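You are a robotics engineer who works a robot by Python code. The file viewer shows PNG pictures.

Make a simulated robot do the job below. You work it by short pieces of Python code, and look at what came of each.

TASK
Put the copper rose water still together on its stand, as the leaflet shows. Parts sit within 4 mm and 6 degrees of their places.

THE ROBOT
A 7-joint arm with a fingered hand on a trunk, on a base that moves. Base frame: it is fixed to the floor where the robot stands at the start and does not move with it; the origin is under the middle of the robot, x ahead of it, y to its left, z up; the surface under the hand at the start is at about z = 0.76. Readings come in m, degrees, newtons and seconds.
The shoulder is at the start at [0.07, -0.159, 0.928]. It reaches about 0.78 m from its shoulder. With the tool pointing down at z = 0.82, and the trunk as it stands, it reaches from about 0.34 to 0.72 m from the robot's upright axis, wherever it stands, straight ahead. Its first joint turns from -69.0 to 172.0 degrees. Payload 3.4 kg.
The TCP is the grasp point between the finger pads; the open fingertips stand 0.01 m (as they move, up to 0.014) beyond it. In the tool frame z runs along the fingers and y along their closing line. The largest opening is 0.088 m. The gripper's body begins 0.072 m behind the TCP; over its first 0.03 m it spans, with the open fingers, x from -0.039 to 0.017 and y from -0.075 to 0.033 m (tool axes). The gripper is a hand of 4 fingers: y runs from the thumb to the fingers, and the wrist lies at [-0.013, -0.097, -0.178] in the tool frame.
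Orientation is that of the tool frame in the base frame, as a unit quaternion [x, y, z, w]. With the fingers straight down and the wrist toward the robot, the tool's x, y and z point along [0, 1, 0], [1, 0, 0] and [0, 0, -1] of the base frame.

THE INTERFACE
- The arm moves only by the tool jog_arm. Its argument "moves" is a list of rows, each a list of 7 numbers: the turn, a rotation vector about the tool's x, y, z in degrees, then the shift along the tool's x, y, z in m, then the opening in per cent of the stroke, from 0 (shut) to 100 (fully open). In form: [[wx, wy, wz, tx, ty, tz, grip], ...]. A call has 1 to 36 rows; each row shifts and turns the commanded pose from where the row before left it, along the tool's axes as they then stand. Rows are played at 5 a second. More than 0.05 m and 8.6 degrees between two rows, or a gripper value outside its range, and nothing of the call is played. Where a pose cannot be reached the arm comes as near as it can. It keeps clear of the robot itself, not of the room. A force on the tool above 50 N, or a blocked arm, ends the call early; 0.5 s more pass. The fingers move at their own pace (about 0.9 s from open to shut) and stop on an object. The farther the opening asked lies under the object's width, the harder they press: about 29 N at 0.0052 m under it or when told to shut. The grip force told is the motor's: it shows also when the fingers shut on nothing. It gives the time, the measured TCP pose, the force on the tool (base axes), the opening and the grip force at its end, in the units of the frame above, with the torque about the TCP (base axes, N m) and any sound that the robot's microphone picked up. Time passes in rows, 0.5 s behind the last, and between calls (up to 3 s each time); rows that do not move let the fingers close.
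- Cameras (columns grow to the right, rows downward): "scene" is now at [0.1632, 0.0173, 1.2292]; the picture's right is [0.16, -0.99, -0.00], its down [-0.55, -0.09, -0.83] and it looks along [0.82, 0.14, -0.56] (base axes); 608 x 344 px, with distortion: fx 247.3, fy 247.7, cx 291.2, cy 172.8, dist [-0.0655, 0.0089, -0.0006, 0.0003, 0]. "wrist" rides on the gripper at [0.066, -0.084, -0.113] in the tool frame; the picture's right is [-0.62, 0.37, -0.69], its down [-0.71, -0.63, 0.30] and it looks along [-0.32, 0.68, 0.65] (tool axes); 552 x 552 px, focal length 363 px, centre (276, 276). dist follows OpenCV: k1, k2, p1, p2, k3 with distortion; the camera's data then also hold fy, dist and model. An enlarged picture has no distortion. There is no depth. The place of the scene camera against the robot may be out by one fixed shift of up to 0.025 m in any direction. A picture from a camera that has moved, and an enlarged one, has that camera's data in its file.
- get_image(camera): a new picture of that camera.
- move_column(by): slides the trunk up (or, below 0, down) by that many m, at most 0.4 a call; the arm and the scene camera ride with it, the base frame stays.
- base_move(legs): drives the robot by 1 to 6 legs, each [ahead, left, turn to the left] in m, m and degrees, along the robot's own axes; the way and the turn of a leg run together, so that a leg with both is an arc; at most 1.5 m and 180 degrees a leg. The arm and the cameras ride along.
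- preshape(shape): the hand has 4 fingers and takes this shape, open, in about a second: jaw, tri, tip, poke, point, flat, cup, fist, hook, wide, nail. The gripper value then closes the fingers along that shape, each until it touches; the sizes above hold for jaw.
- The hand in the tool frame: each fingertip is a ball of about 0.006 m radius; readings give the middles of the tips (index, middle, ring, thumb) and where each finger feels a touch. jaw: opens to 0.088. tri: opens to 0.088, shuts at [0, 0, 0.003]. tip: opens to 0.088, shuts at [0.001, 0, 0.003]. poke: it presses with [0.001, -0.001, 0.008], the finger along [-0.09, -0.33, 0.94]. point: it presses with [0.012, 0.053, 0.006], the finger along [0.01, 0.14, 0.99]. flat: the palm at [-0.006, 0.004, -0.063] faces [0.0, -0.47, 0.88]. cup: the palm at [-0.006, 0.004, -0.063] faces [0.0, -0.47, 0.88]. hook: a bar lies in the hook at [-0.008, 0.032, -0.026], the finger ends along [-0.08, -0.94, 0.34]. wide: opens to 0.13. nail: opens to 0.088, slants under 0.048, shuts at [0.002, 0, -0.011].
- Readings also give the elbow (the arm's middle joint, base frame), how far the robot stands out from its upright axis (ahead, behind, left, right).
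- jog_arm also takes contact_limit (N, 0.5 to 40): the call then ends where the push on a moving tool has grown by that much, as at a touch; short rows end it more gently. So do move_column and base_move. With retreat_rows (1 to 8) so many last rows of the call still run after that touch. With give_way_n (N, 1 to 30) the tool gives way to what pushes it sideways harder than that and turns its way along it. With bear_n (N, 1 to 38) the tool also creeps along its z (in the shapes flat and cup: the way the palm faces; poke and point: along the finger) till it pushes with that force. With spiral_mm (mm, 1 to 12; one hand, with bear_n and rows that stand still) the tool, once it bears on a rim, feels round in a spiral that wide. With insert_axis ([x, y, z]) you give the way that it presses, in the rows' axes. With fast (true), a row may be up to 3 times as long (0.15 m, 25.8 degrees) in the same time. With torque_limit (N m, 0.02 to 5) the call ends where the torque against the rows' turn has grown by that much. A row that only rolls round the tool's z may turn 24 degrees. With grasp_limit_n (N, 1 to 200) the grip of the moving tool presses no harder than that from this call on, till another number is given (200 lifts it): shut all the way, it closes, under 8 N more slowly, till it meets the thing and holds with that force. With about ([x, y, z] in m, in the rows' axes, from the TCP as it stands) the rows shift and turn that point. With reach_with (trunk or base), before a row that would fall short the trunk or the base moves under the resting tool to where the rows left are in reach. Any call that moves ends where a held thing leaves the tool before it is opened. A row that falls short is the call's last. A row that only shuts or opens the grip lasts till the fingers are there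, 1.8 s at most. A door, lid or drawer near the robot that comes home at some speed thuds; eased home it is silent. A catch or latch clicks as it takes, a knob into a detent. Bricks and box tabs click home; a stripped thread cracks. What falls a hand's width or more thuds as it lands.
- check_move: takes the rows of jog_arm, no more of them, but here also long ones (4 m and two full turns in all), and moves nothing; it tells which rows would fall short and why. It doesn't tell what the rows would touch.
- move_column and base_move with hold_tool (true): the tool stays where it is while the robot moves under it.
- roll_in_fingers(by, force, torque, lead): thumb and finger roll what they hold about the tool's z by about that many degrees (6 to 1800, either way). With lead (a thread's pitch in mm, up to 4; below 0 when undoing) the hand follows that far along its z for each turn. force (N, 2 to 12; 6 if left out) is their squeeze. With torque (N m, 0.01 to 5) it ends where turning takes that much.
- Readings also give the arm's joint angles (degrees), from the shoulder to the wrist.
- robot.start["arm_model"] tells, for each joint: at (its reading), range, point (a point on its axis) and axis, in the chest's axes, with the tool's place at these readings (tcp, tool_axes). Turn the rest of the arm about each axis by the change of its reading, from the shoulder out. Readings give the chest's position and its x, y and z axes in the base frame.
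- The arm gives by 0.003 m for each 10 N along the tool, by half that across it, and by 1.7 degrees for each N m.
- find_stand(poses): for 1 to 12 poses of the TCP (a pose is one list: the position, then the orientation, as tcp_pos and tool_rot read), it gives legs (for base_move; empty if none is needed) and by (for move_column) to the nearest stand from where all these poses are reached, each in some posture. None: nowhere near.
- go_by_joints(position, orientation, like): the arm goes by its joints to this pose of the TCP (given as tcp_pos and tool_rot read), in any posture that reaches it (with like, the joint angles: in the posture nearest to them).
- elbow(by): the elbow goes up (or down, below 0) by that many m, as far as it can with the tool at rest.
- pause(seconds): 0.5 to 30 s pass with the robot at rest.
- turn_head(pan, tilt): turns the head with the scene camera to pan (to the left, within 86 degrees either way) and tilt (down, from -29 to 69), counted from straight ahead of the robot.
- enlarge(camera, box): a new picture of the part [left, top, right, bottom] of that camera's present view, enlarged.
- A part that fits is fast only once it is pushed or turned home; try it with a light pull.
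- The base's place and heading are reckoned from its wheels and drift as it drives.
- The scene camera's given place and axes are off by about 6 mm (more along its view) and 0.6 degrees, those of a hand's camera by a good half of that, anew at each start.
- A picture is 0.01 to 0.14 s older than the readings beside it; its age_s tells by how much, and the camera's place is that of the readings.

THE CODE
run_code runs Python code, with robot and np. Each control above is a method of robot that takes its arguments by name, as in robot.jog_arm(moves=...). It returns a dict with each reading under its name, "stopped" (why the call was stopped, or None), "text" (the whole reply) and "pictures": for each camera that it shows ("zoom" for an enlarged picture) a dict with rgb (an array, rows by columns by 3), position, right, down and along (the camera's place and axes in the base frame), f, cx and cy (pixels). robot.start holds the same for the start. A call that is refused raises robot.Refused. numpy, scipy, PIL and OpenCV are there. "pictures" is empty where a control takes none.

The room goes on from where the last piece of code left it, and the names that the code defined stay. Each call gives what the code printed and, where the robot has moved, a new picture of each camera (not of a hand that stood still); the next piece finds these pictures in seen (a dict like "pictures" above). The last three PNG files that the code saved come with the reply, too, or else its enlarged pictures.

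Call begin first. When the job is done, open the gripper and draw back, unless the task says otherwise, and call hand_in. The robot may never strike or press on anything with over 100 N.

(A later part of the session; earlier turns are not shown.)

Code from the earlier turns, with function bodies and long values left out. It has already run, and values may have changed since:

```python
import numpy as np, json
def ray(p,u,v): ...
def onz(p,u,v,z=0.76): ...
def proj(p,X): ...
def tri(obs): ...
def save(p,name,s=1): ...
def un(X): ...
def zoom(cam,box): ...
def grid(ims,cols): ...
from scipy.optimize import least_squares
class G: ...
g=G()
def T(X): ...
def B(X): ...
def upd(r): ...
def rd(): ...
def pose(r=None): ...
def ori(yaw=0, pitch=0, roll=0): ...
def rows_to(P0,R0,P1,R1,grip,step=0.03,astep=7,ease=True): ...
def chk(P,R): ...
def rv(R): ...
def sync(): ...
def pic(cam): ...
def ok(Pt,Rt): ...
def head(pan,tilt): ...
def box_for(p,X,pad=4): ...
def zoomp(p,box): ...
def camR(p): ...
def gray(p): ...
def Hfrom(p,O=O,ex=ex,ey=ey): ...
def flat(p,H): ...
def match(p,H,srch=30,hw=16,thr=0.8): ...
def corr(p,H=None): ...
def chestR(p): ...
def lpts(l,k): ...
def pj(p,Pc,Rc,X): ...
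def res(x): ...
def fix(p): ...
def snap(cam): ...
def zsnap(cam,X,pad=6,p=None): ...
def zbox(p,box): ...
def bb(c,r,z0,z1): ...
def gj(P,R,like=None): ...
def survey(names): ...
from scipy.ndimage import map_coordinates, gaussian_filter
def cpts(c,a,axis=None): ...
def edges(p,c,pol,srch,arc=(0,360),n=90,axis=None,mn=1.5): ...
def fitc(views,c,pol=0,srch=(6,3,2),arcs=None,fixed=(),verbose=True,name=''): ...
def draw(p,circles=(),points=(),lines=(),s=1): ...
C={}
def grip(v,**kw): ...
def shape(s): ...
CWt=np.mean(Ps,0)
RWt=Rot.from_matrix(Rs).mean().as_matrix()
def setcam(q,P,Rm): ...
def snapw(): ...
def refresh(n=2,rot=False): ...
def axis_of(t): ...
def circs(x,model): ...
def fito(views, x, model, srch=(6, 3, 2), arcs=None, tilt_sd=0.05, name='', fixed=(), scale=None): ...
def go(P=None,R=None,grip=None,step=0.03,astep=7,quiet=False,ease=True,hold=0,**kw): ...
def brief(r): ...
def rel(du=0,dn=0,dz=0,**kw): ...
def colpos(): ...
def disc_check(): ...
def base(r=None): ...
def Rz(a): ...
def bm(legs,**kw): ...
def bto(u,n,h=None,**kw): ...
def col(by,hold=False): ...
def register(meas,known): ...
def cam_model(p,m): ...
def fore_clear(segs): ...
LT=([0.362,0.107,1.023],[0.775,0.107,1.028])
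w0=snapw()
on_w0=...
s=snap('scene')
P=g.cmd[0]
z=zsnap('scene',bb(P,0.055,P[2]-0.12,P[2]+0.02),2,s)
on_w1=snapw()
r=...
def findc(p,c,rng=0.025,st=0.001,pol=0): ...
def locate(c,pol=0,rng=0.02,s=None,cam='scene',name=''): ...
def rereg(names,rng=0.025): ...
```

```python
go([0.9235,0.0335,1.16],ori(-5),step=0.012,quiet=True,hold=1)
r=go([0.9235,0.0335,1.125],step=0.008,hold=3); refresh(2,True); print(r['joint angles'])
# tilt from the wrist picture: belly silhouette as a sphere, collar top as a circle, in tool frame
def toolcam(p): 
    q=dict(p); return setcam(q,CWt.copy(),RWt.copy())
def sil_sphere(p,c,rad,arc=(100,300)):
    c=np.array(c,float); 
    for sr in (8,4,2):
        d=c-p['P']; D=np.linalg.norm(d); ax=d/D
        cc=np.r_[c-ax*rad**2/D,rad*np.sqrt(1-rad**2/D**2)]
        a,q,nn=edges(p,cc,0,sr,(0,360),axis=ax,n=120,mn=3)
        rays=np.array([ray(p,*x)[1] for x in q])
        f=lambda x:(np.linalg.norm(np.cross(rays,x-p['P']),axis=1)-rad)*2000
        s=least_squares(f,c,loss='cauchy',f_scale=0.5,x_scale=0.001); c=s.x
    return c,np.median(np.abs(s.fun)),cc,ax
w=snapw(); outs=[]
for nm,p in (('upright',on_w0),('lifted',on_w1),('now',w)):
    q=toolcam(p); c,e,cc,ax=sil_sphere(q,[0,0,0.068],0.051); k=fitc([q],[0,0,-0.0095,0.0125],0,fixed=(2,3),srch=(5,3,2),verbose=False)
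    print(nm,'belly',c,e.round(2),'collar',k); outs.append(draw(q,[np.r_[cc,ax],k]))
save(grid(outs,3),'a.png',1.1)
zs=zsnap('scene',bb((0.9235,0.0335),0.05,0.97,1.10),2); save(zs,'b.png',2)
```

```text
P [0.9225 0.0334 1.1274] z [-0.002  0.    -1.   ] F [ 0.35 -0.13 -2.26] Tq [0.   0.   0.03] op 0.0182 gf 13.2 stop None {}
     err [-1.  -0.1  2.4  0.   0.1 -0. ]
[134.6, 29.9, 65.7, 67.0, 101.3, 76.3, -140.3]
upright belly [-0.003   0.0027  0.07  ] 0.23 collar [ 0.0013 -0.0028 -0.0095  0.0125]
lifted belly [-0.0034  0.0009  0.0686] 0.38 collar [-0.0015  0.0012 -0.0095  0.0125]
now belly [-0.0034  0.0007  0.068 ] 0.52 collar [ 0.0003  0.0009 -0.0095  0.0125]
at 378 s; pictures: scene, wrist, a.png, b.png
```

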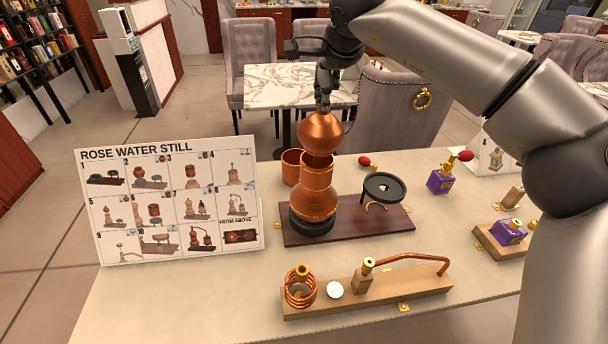

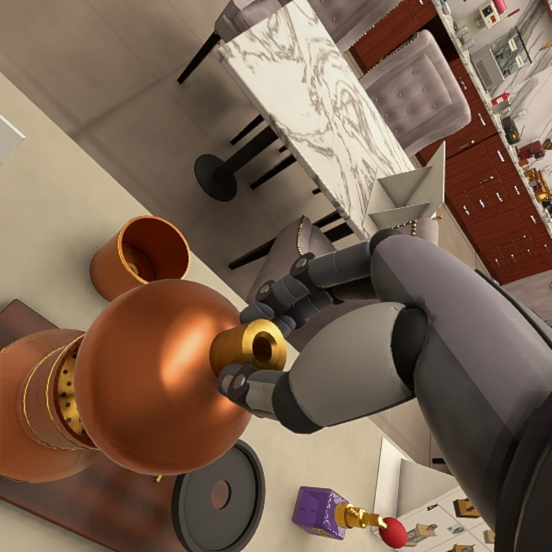

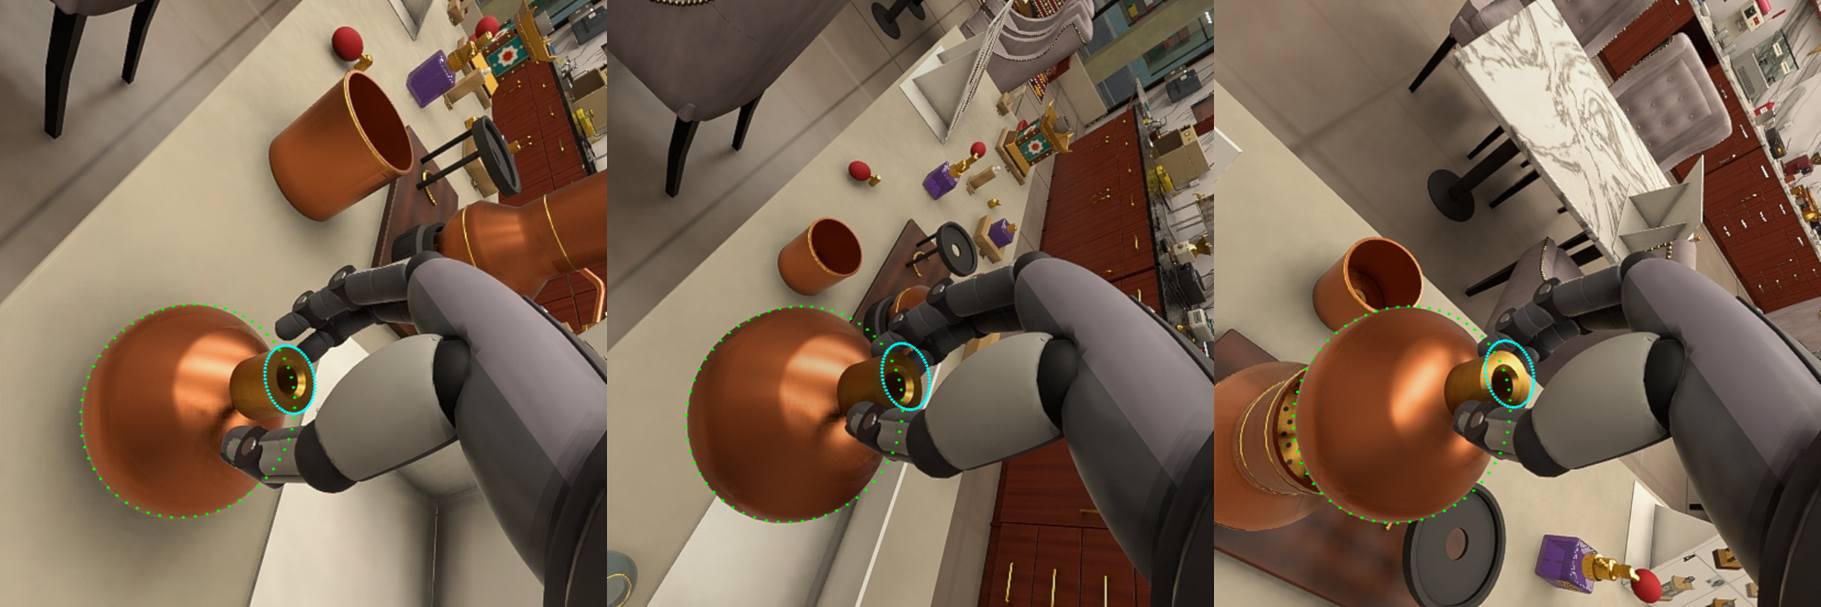

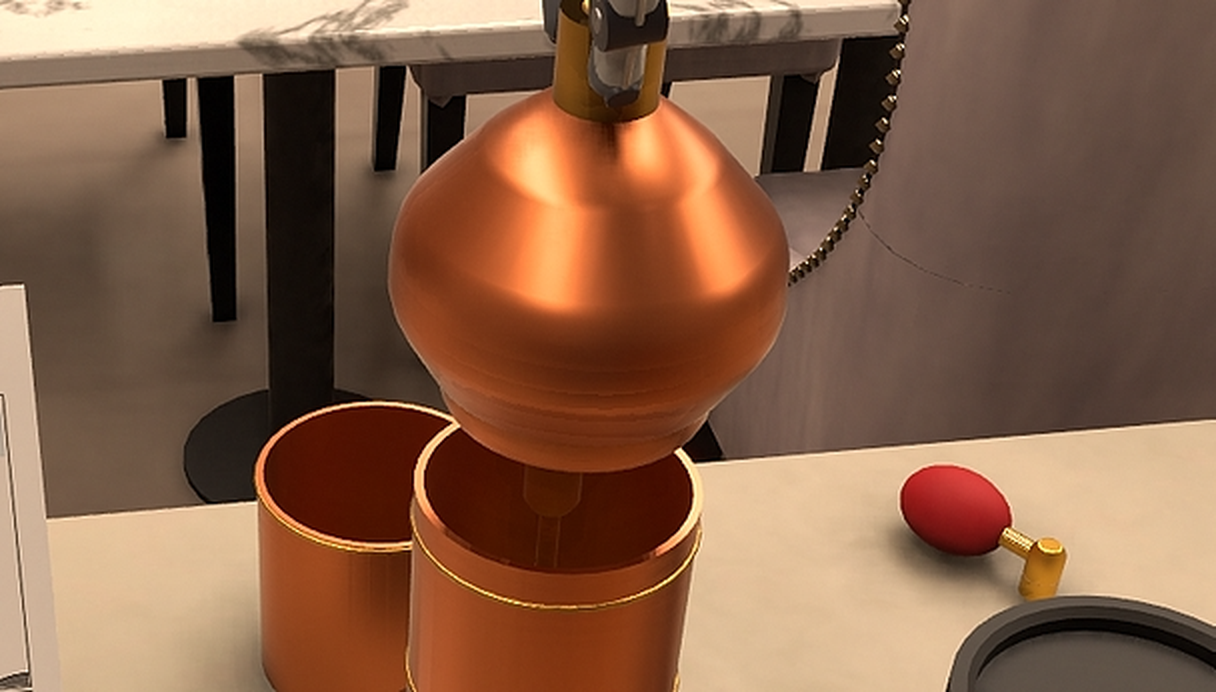

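```python
zs=zsnap('scene',bb((0.9235,0.0335),0.042,0.98,1.03),1)
cc=fitc([zs],[0.9235,0.0337,0.9895,0.0375],1,fixed=(2,3),name='col',arcs=[(150,370)],srch=(6,3,2))
sp=fitc([zs],[0.9235,0.0337,g.cmd[0][2]-0.109,0.036],0,fixed=(2,),name='spigot',arcs=[(175,340)],srch=(14,6,2))
a1=draw(zs,[cc,sp])
r=rel(0,0,-0.021,step=0.004,contact_limit=2.5,hold=2)
zs=zsnap('scene',bb((0.9235,0.0335),0.042,0.98,1.01),1)
cc=fitc([zs],[0.9235,0.0337,0.9895,0.0375],1,fixed=(2,3),name='col',arcs=[(170,350)],srch=(6,3,2))
sp2=fitc([zs],[sp[0],sp[1],g.cmd[0][2]-0.109,sp[3]],0,fixed=(2,),name='spigot',arcs=[(185,330)],srch=(6,4,2))
save(grid([a1,draw(zs,[cc,sp2])],2),'a.png',1.5); save(zs,'b.png',2)
```

```text
col [0.9232 0.0334 0.9895 0.0375] n [77] med px 0.23
spigot [0.9265 0.0359 1.0174 0.0355] n [89] med px 0.27
  P [0.9224 0.0325 1.1057] z [-0.002  0.    -1.   ] F [-0.04  0.05 -2.09] Tq [ 0.02 -0.02  0.01] op 0.0192 gf 13.0 stop None {}
     err [ 0.5 -0.2  0.3 -0.3  0.  -0.1]
col [0.9233 0.0336 0.9895 0.0375] n [49] med px 0.24
spigot [0.927  0.0367 0.9964 0.0353] n [89] med px 0.19
at 381 s; pictures: scene, wrist, a.png, b.png
```

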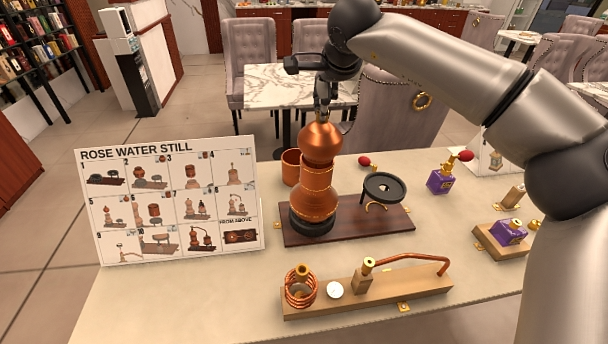

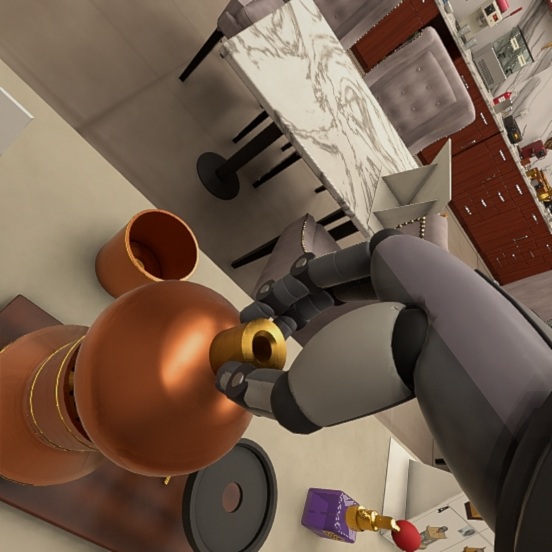

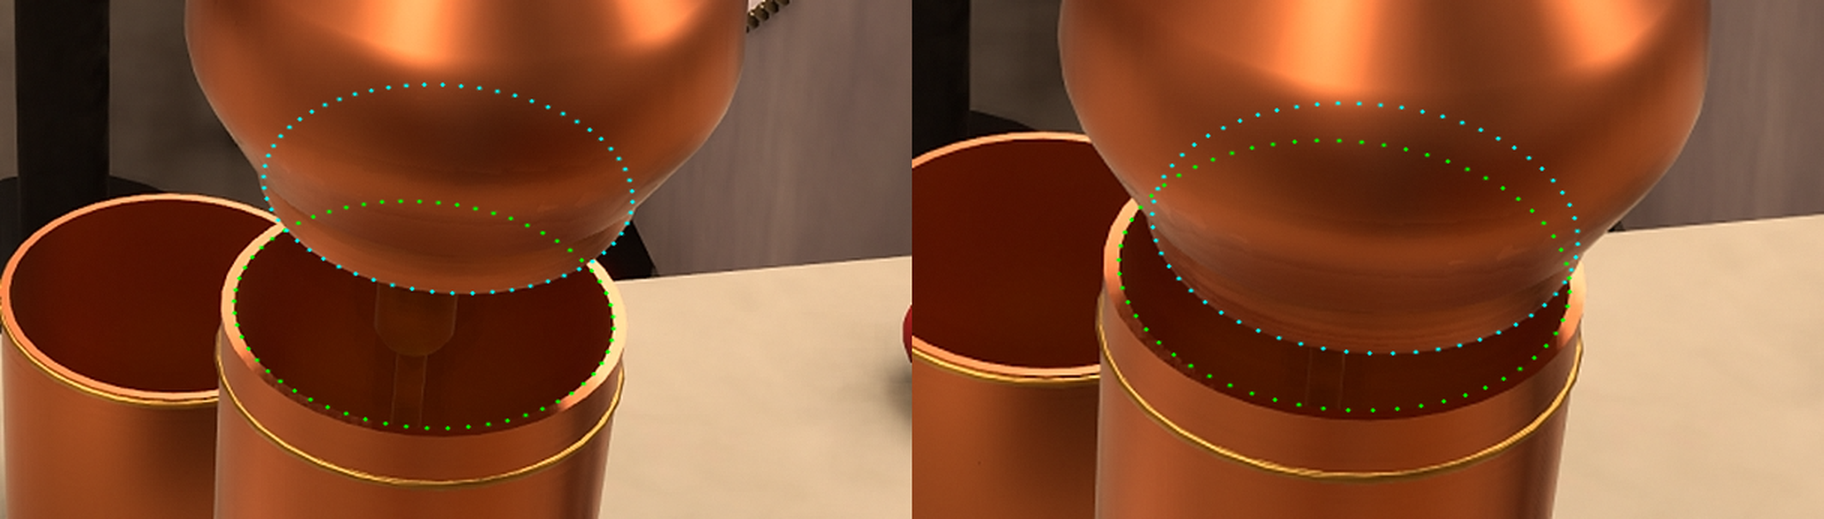

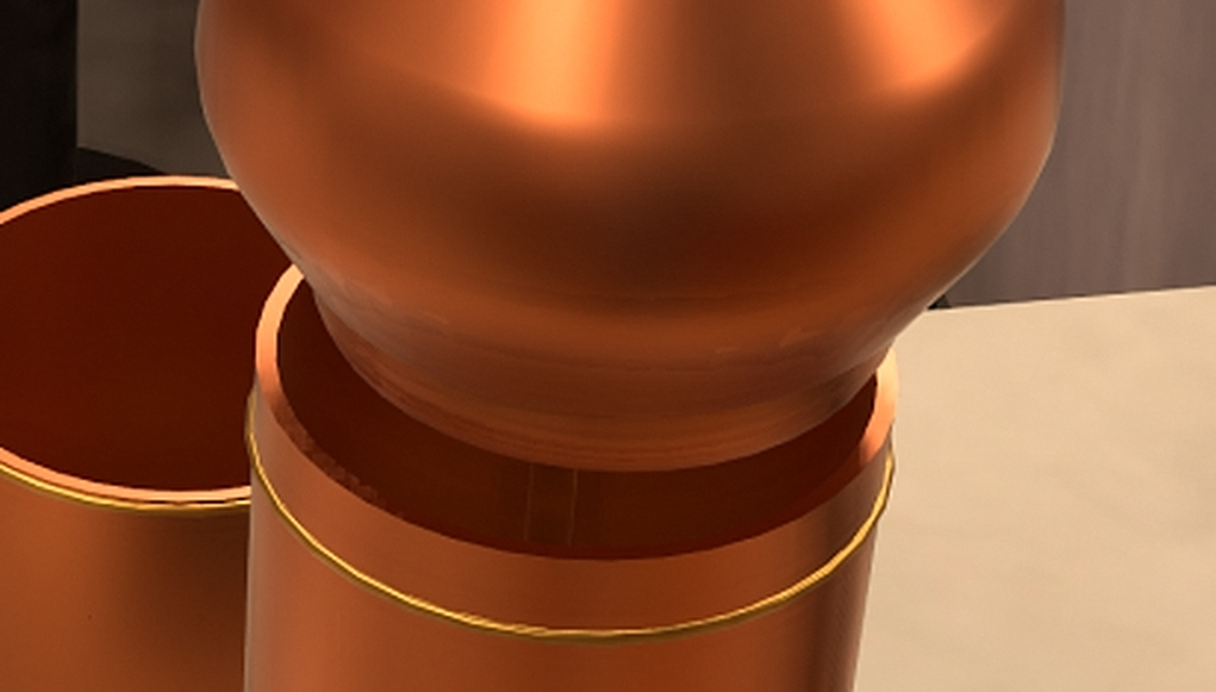

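```python
rel(-0.0034,-0.0015,0,hold=3,quiet=True)
r=rel(0,0,-0.006,step=0.0015,contact_limit=2.5,ease=False,hold=2)
def spig(r0=0.0354):
    zs=zsnap('scene',bb((0.9235,0.0335),0.042,0.98,1.01),1)
    cc=fitc([zs],[0.9235,0.0337,0.9895,0.0375],1,fixed=(2,3),name='col',arcs=[(170,350)],srch=(6,3,2))
    sp2=fitc([zs],[0.9235,0.034,g.cmd[0][2]-0.1085,r0],0,fixed=(2,3),name='spigot',arcs=[(185,330)],srch=(8,4,2))
    save(grid([zs['rgb'],draw(zs,[cc,sp2])],2),'a.png',1.5)
spig()
```

```text
P [0.9198 0.0307 1.1012] z [-0.002 -0.002 -1.   ] F [ 0.18 -0.17 -2.03] Tq [-0.02 -0.02  0.01] op 0.0191 gf 13.0 stop None {}
     err [ 1.3 -0.5  1.8 -0.4  0.1 -0.1]
col [0.9232 0.0328 0.9895 0.0375] n [57] med px 0.51
spigot [0.9245 0.0359 0.9909 0.0354] n [89] med px 0.51
at 383 s; pictures: scene, wrist, a.png
```

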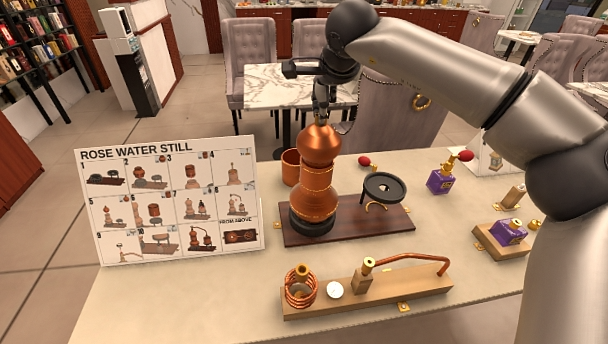

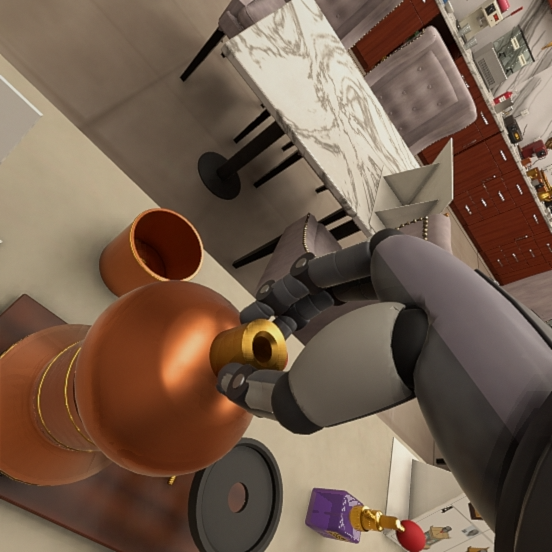

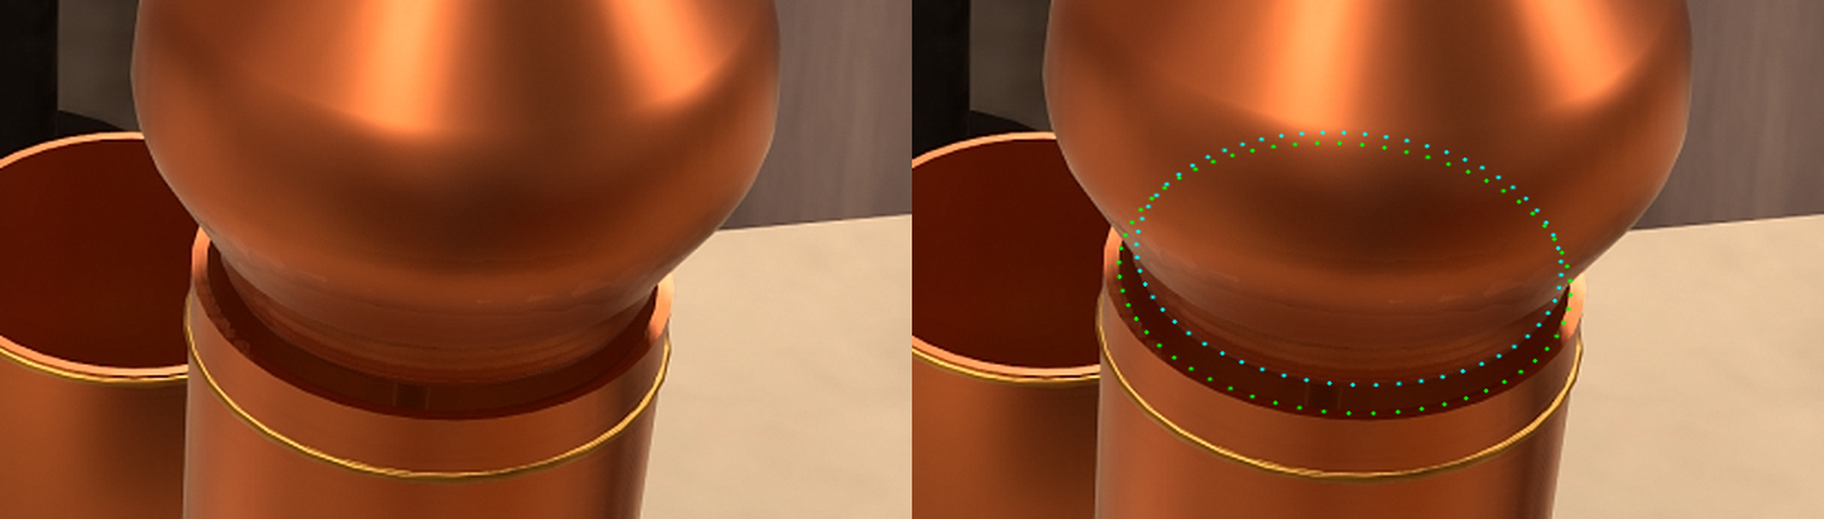

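```python
r=rel(-0.0006,-0.0003,0,quiet=True,hold=1)
r=rel(0,0,-0.019,step=0.0015,contact_limit=3,ease=False); brief(rd())
zs=zsnap('scene',bb((0.9235,0.0335),0.042,0.98,1.01),1); save(zs,'a.png',1.6)
```

```text
P [0.9182 0.0307 1.0864] z [-0.002 -0.002 -1.   ] F [-0.2   0.96  0.4 ] Tq [ 0.01  0.02 -0.04] op 0.019 gf 13.6 stop stopped in row 12: contact {}
     err [ 0.3 -0.1  0.  -0.4  0.1 -0.1]
  P [0.9181 0.0307 1.0864] z [-0.002 -0.002 -1.   ] F [-0.03  0.01  0.36] Tq [-0.01  0.02  0.  ] op 0.019 gf 13.3 stop None {}
at 387 s; pictures: scene, wrist, a.png
```

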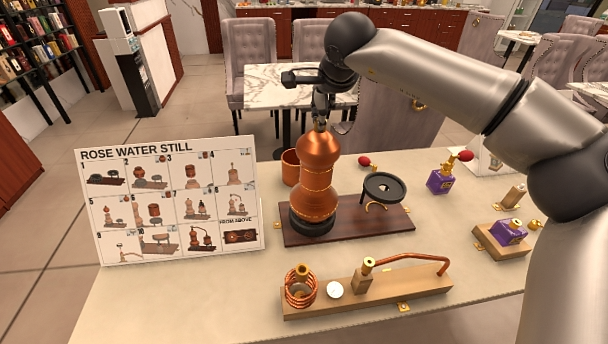

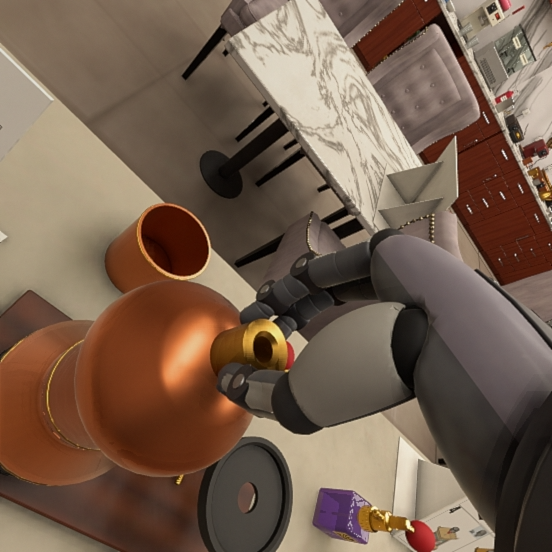

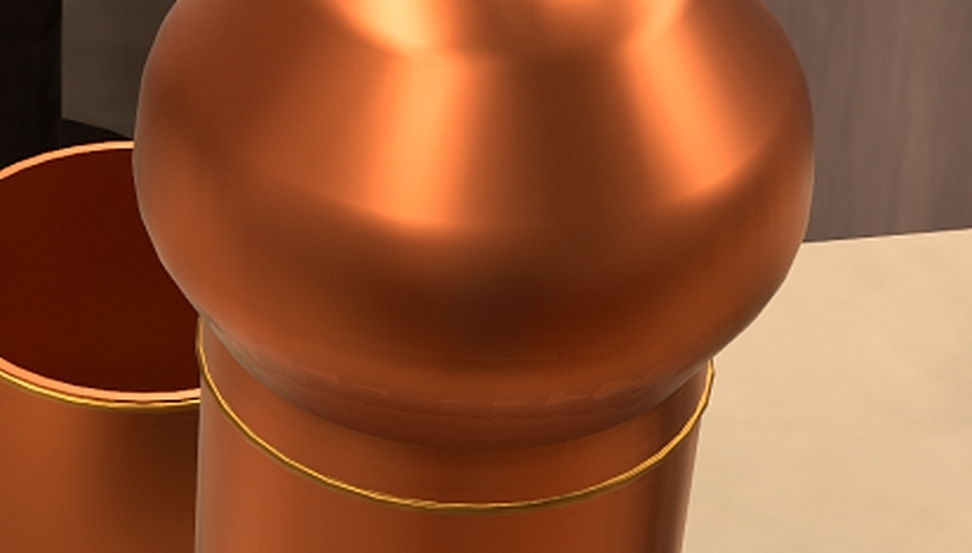

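```python
r=rel(0.003,0.0015,-0.0005,step=0.001,hold=2)
r=grip(55); brief(rd())
rel(0,0,0.025,step=0.005,contact_limit=3,quiet=True)
r=rel(0,0,0.015,hold=2); refresh(2,True)
w=snapw(); zw=zsnap('wrist',bb((0.9235,0.0335),0.018,1.07,1.10),4,w)
k=findc(zw,[0.9235,0.0335,1.096,0.0125],0.008,0.0005); kw_=fitc([zw],k,0,fixed=(3,),name='collar w')
go([1.05,0.0,1.17],ori(-15),quiet=True)
zs=zsnap('scene',bb((0.9235,0.0335),0.018,1.07,1.10),1); k=findc(zs,[0.9235,0.0335,1.096,0.0125],0.008,0.0005)
ks=fitc([zs],k,0,fixed=(2,3),name='collar s'); kb=fitc([zs,zw],kw_,0,fixed=(3,),name='both')
z2=zsnap('scene',bb((0.9235,0.0335),0.06,0.79,1.10),1)
save(grid([draw(zw,[kw_]),draw(zs,[ks]),z2['rgb']],3),'a.png')
```

```text
P [0.9216 0.0308 1.0868] z [-0.002 -0.002 -1.   ] F [-0.76 -0.04  0.27] Tq [-0.01 -0.01 -0.01] op 0.0177 gf 12.6 stop None {}
     err [ 0.7 -1.5  0.9 -0.4  0.1 -0.1]
  P [0.9227 0.0306 1.0862] z [-0.002 -0.002 -1.   ] F [-0.18  0.21 -0.25] Tq [0.01 0.03 0.03] op 0.0488 gf 0.0 stop None {}
  P [0.9202 0.0324 1.1248] z [-0.002  0.    -1.   ] F [0.   0.25 0.32] Tq [ 0.01 -0.01 -0.01] op 0.0488 gf 0.0 stop None {}
     err [-0.7  0.1 -1.1 -0.3  0.  -0.2]
collar w [0.9233 0.0282 1.0962 0.0125] n [90] med px 0.02
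collar s [0.9277 0.032  1.096  0.0125] n [33] med px 0.66
both [0.9234 0.0283 1.0961 0.0125] n [27, 90] med px 0.07
at 395 s; pictures: scene, wrist, a.png
```

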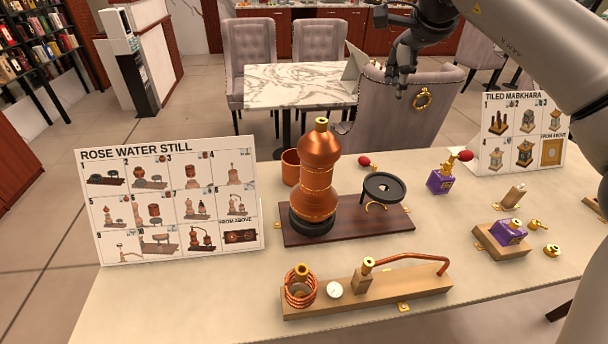

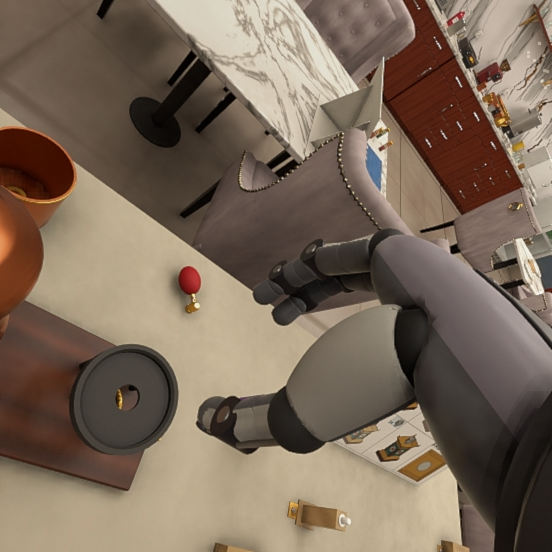

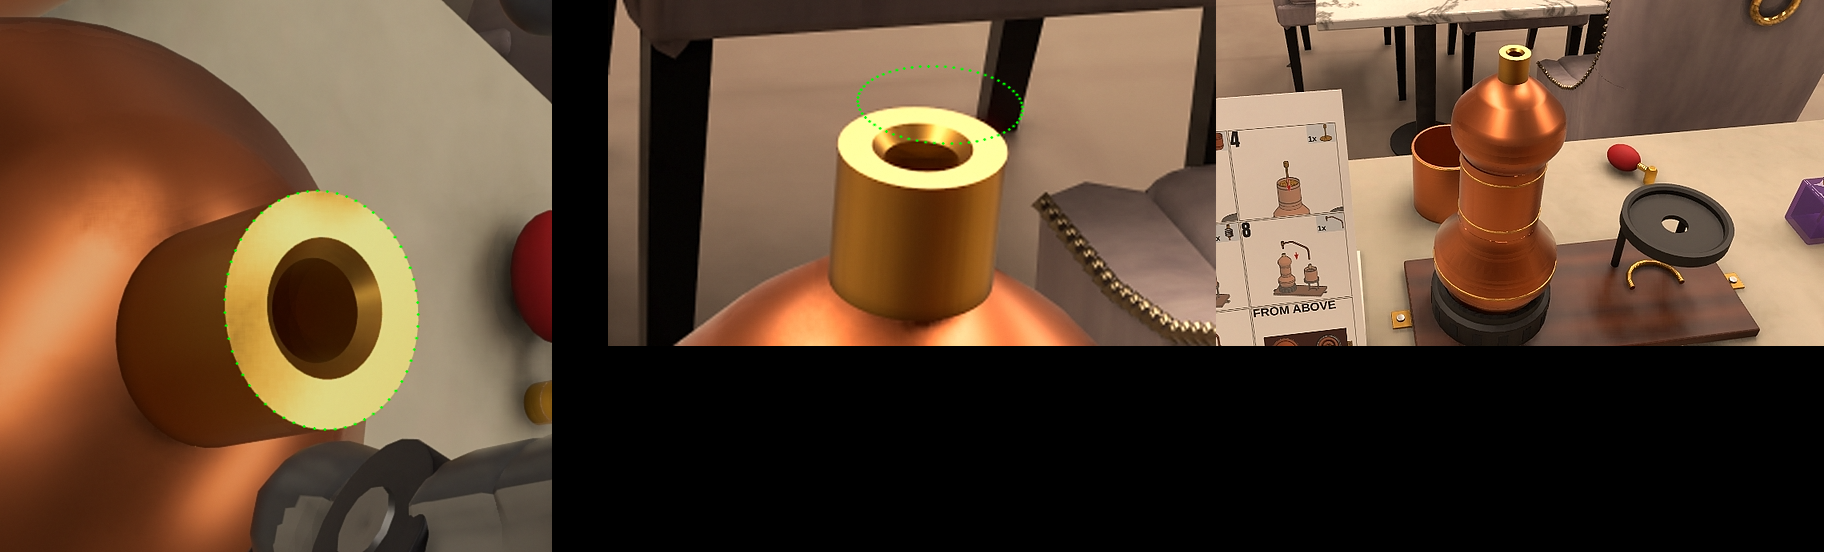

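```python
zs1=zs
ks=fitc([zs1],[*onz(zs1,315,148,1.093),0.0125],0,fixed=(2,),name='low')
col(0.15,True); head(-10,42)
s=snap('scene'); zs2=zsnap('scene',bb(ks,0.018,1.07,1.10),1,s); k=findc(zs2,ks,0.012,0.0005); k2=fitc([zs2],k,0,fixed=(2,),name='high')
kb=fitc([zs1,zs2],(ks+k2)/2,0,name='both',srch=(20,10,4,2))
print('wrist at that z',fitc([zw],[*onz(zw,*proj(zw,kw_[:3])[0],kb[2]),kb[3]],0,fixed=(2,)))
locate(C['ringO'],0,0.004,s,name='ring')
save(grid([draw(zs1,[kb]),draw(zs2,[kb])],2),'a.png'); save(zsnap('scene',bb((0.9235,0.0335),0.05,0.96,1.10),1,s),'b.png',2)
```

```text
low [0.9234 0.0246 1.093  0.0128] n [90] med px 0.23
chest z 1.1917 stop None err [ 1.3  0.2 -1.2  0.1 -0.  -0. ] [136.4, 54.7, 55.3, 91.6, 87.1, 69.6, -129.8]
high [0.9244 0.0277 1.093  0.0129] n [90] med px 0.02
both [0.9259 0.033  1.0884 0.0131] n [90, 90] med px 0.02
 [0.9274 0.0322 1.0884 0.0132] n [90] med px 0.03
wrist at that z [0.9274 0.0322 1.0884 0.0132]
ring [1.1232 0.0342 0.8763 0.058 ] n [88] med px 0.24
at 399 s; pictures: scene, wrist, a.png, b.png
```

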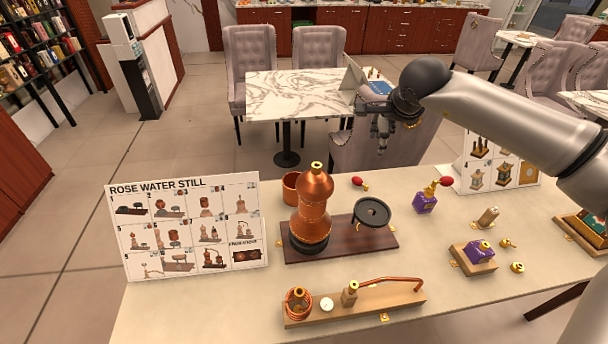

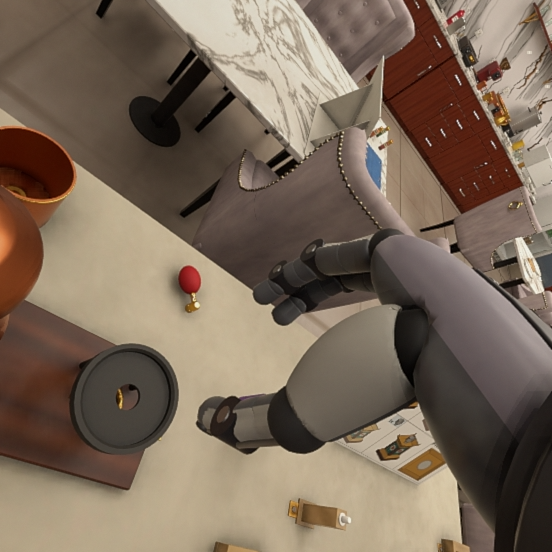

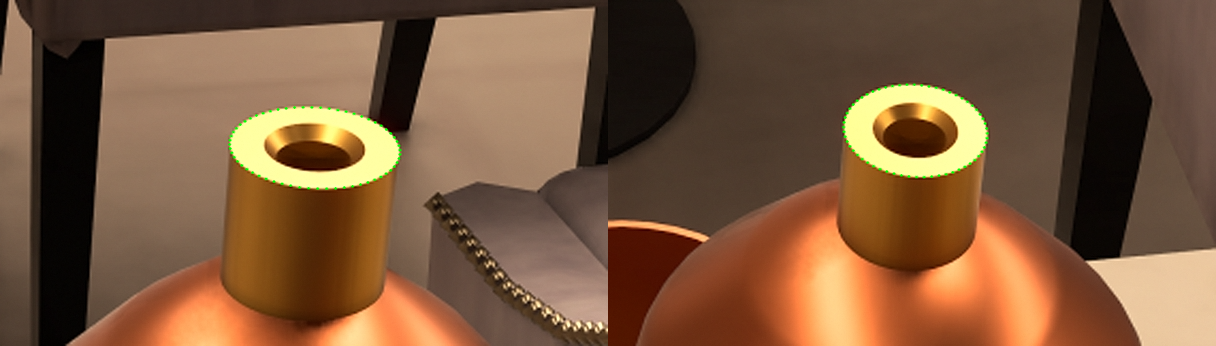

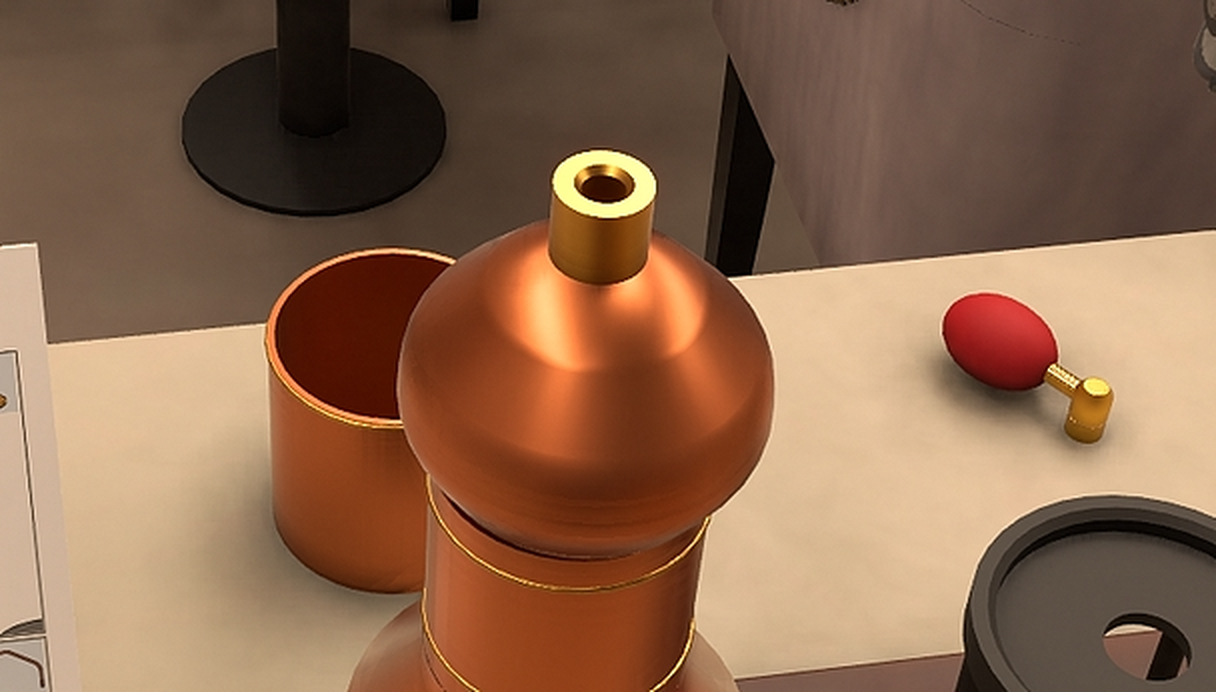

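```python
C['head']=np.array([0.9259,0.033,1.0884,0.0131])
def collar_w(c,rng=0.006,name='collar w'):
    w=snapw(); zw=zsnap('wrist',bb(c,c[3]+rng,c[2]-0.005,c[2]+0.005),4,w); k=findc(zw,c,rng,0.0005); return fitc([zw],k,0,fixed=(2,3),name=name),zw
col(-0.10,True)
go([0.926,0.033,1.15],ori(-5),quiet=True)
go([0.926,0.033,1.115],hold=2,quiet=True); refresh(2,True)
k,zw=collar_w(C['head'])
r=go([k[0],k[1],1.081],step=0.005,contact_limit=3,hold=2,grip=48)
r=grip(0,grasp_limit_n=7); r=grip(0,grasp_limit_n=12); brief(rd())
def belly_lat():
    z=zsnap('scene',bb((0.9235,0.0335),0.052,0.975,1.05),1); c,e,cc,ax=sil_sphere(z,[0.925,0.034,1.022],0.051); return z
z0=zsnap('scene',bb((0.9235,0.0335),0.05,0.97,1.03),1)
rel(0,0,0.004,step=0.002,hold=3)
z1=zsnap('scene',bb((0.9235,0.0335),0.05,0.97,1.03),1)
rel(-0.0025,0.0005,0,hold=3)
z2=zsnap('scene',bb((0.9235,0.0335),0.05,0.97,1.03),1)
save(grid([z0['rgb'],z1['rgb'],z2['rgb']],2),'a.png',1.5)
```

```text
chest z 1.0926 stop None err [ 1.4 -0.  -0.3  0.1 -0.  -0. ] [140.9, 47.1, 60.8, 76.7, 95.3, 79.4, -139.8]
collar w [0.9272 0.033  1.0884 0.0131] n [90] med px 0.25
  P [0.9268 0.035  1.08  ] z [ 0.004 -0.001 -1.   ] F [-0.07  0.48 -0.32] Tq [ 0.01 -0.03 -0.01] op 0.0421 gf 0.0 stop None {}
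     err [-0.4  2.  -1.   0.1 -0.1  0. ]
  P [0.9268 0.0352 1.0802] z [ 0.002 -0.    -1.   ] F [ 0.08  0.07 -0.21] Tq [ 0.05  0.02 -0.01] op 0.016 gf 8.5 stop None {}
  P [0.9272 0.0356 1.0831] z [ 0.004 -0.003 -1.   ] F [ 0.03 -0.17 -2.06] Tq [ 0.02 -0.    0.  ] op 0.0155 gf 8.7 stop None {}
     err [-0.   2.6 -1.9 -0.  -0.1  0. ]
  P [0.9252 0.036  1.0829] z [ 0.004 -0.003 -1.   ] F [ 0.32  0.16 -2.07] Tq [ 0.01 -0.   -0.02] op 0.0153 gf 7.7 stop None {}
     err [ 0.5  2.5 -2.1 -0.  -0.1  0. ]
at 412 s; pictures: scene, wrist, a.png
```

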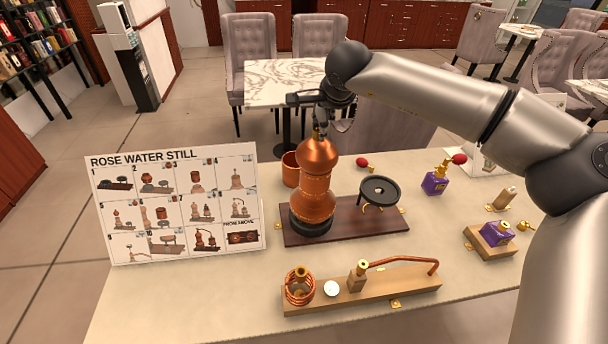

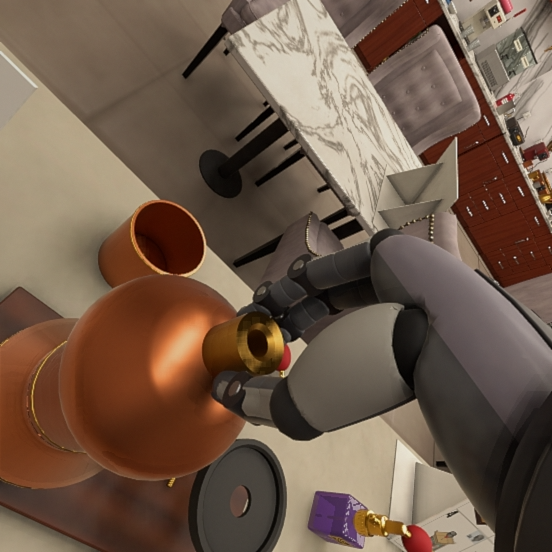

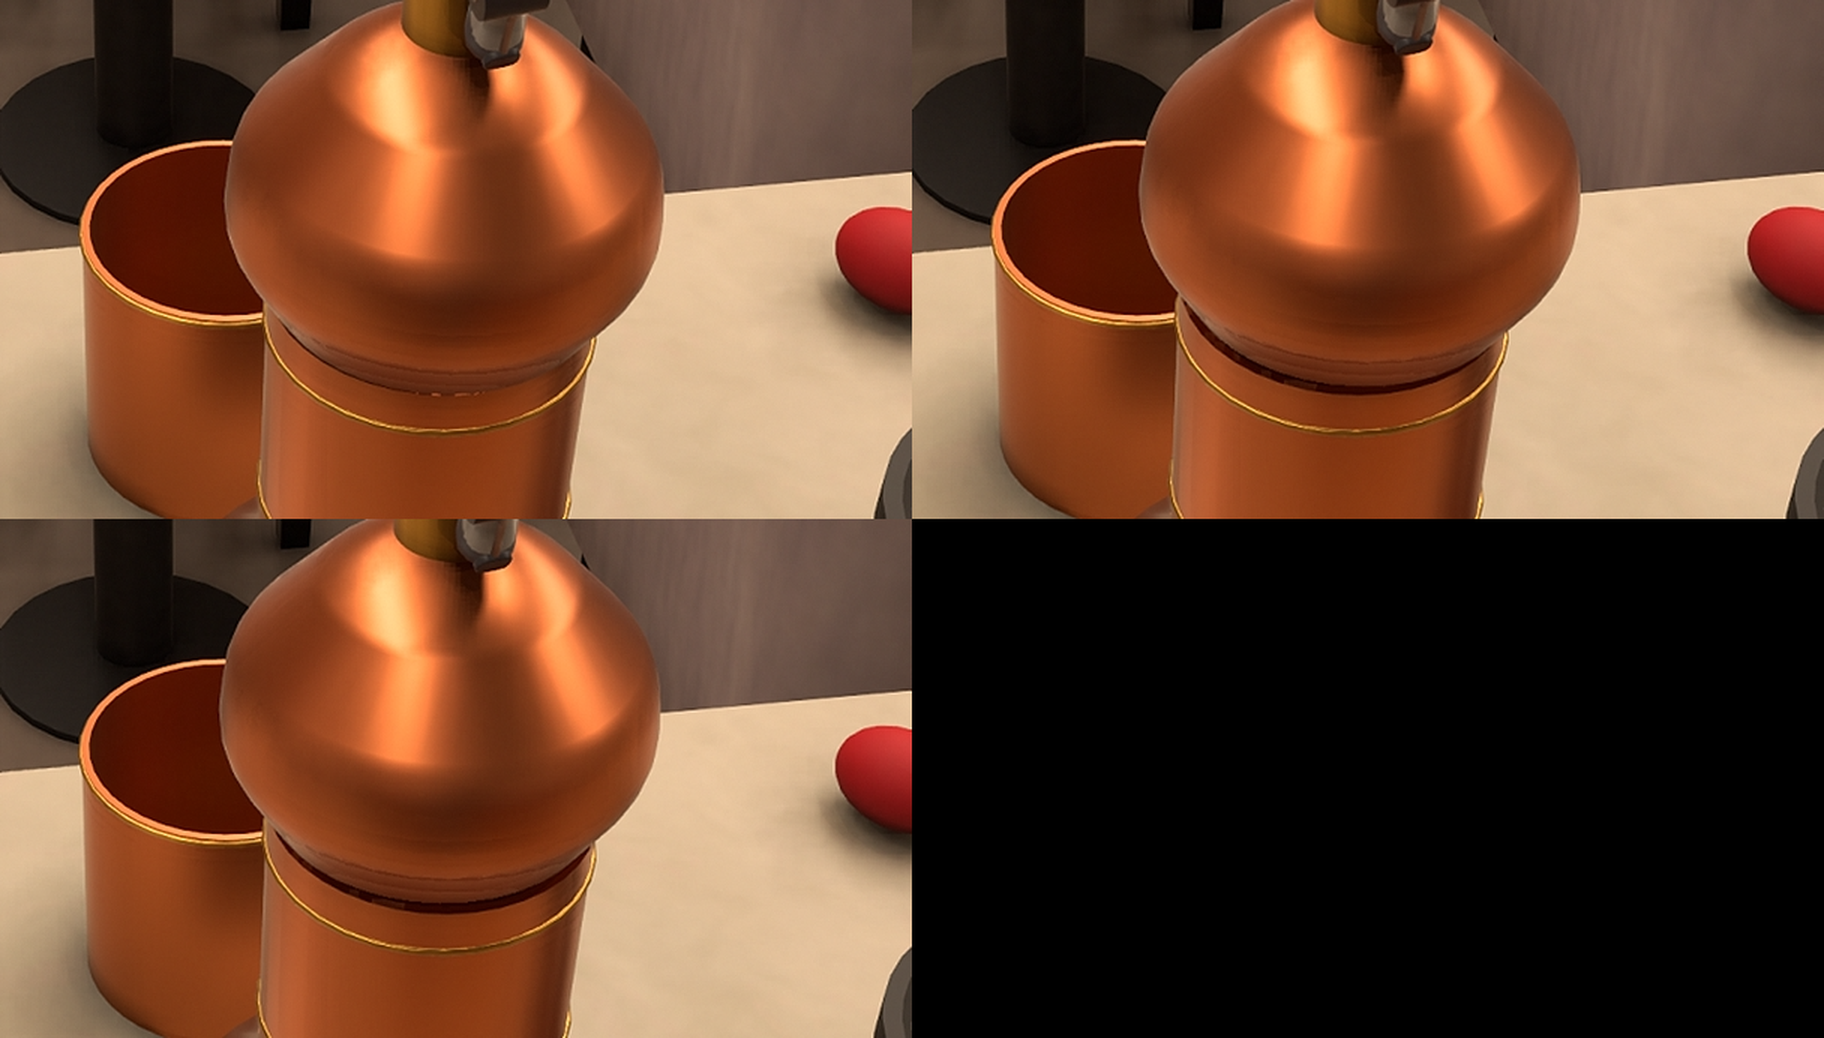

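```python
r=rel(0,0,-0.008,step=0.001,contact_limit=2.5,ease=False)
r=grip(55); brief(rd())
rel(0,0,0.025,step=0.005,contact_limit=3,quiet=True)
go([1.05,0.0,1.17],ori(-15),quiet=True)
s=snap('scene'); k,im=locate(C['head'],0,0.006,s,name='head'); locate(C['ringO'],0,0.004,s,name='ring')
save(zsnap('scene',bb((0.9235,0.0335),0.05,0.96,1.10),1,s),'b.png',1.6)
```

```text
P [0.9242 0.0356 1.081 ] z [ 0.002 -0.    -1.   ] F [ 0.6  -0.54  1.  ] Tq [ 0.04  0.   -0.05] op 0.0144 gf 11.0 stop stopped in row 8:  contact {}
     err [-0.5  2.1  0.   0.1  0.   0. ]
  P [0.9244 0.0351 1.0792] z [ 0.004 -0.001 -1.   ] F [0.07 0.05 0.31] Tq [ 0.   -0.03  0.  ] op 0.0491 gf 0.1 stop None {}
head [0.9223 0.0335 1.0884 0.0131] n [90] med px 0.23
ring [1.1232 0.0341 0.8763 0.058 ] n [88] med px 0.23
at 420 s; pictures: scene, wrist, b.png
```

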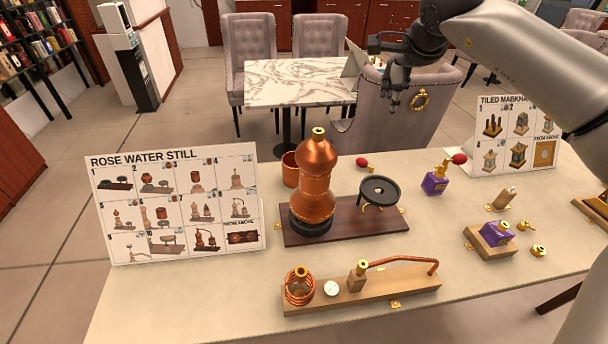

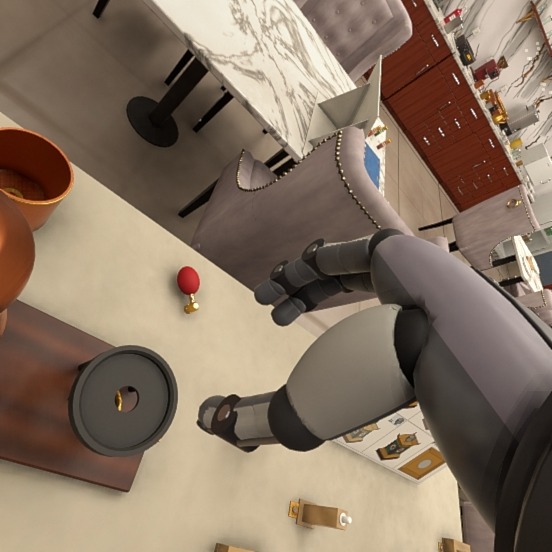

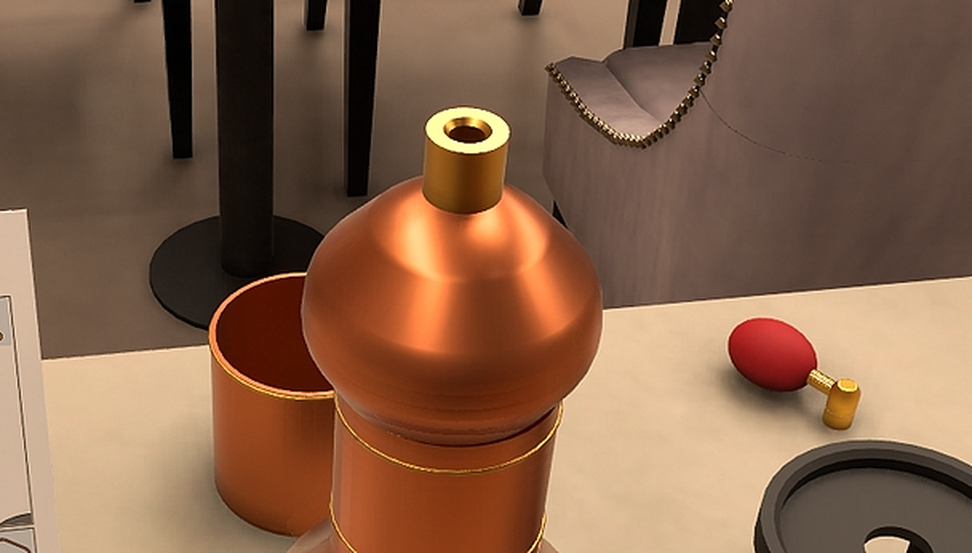

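```python
C['head']=k.copy()
go([0.95,-0.10,1.17],ori(-5),quiet=True)
r=go([0.88,-0.10,1.17],ori(-5)); shape('wide')
head(-10,45)
r=bto(0.79,-0.66,90)
r=bto(0.04,-0.66)
if not r['stopped']: r=bto(0.04,0.62)
if not r['stopped']: r=bto(0.04,0.62,0)
head(10,45)
s=snap('scene'); save(s,'a.png',2)
```

```text
P [ 0.8788 -0.0987  1.1699] z [-0.001  0.006 -1.   ] F [-0.6   0.54  0.  ] Tq [-0.01  0.02  0.04] op 0.0491 gf 0.1 stop None {}
     err [-1.2  1.3 -0.1  0.4  0.1 -0.5]
base [ 0.7912 -0.6607 89.7291] stop None err [-4.8  0.3 -1.3  0.3 -0.1 -0.2] [0.555, 0.253, 0.261, 0.395]
base [ 0.0519 -0.6539 89.3291] stop None err [-9.1 -0.2 -1.6  0.3 -0.1 -0. ] [0.555, 0.253, 0.264, 0.392]
base [ 0.0493  0.6304 88.9291] stop None err [ 6.   2.9  0.5 -0.1  0.  -0.4] [0.556, 0.259, 0.263, 0.395]
base [0.0387 0.6203 0.9291] stop None err [ 0.9  0.6  0.1 -0.  -0.1  0.4] [0.554, 0.252, 0.266, 0.395]
at 443 s; pictures: scene, wrist, a.png
```

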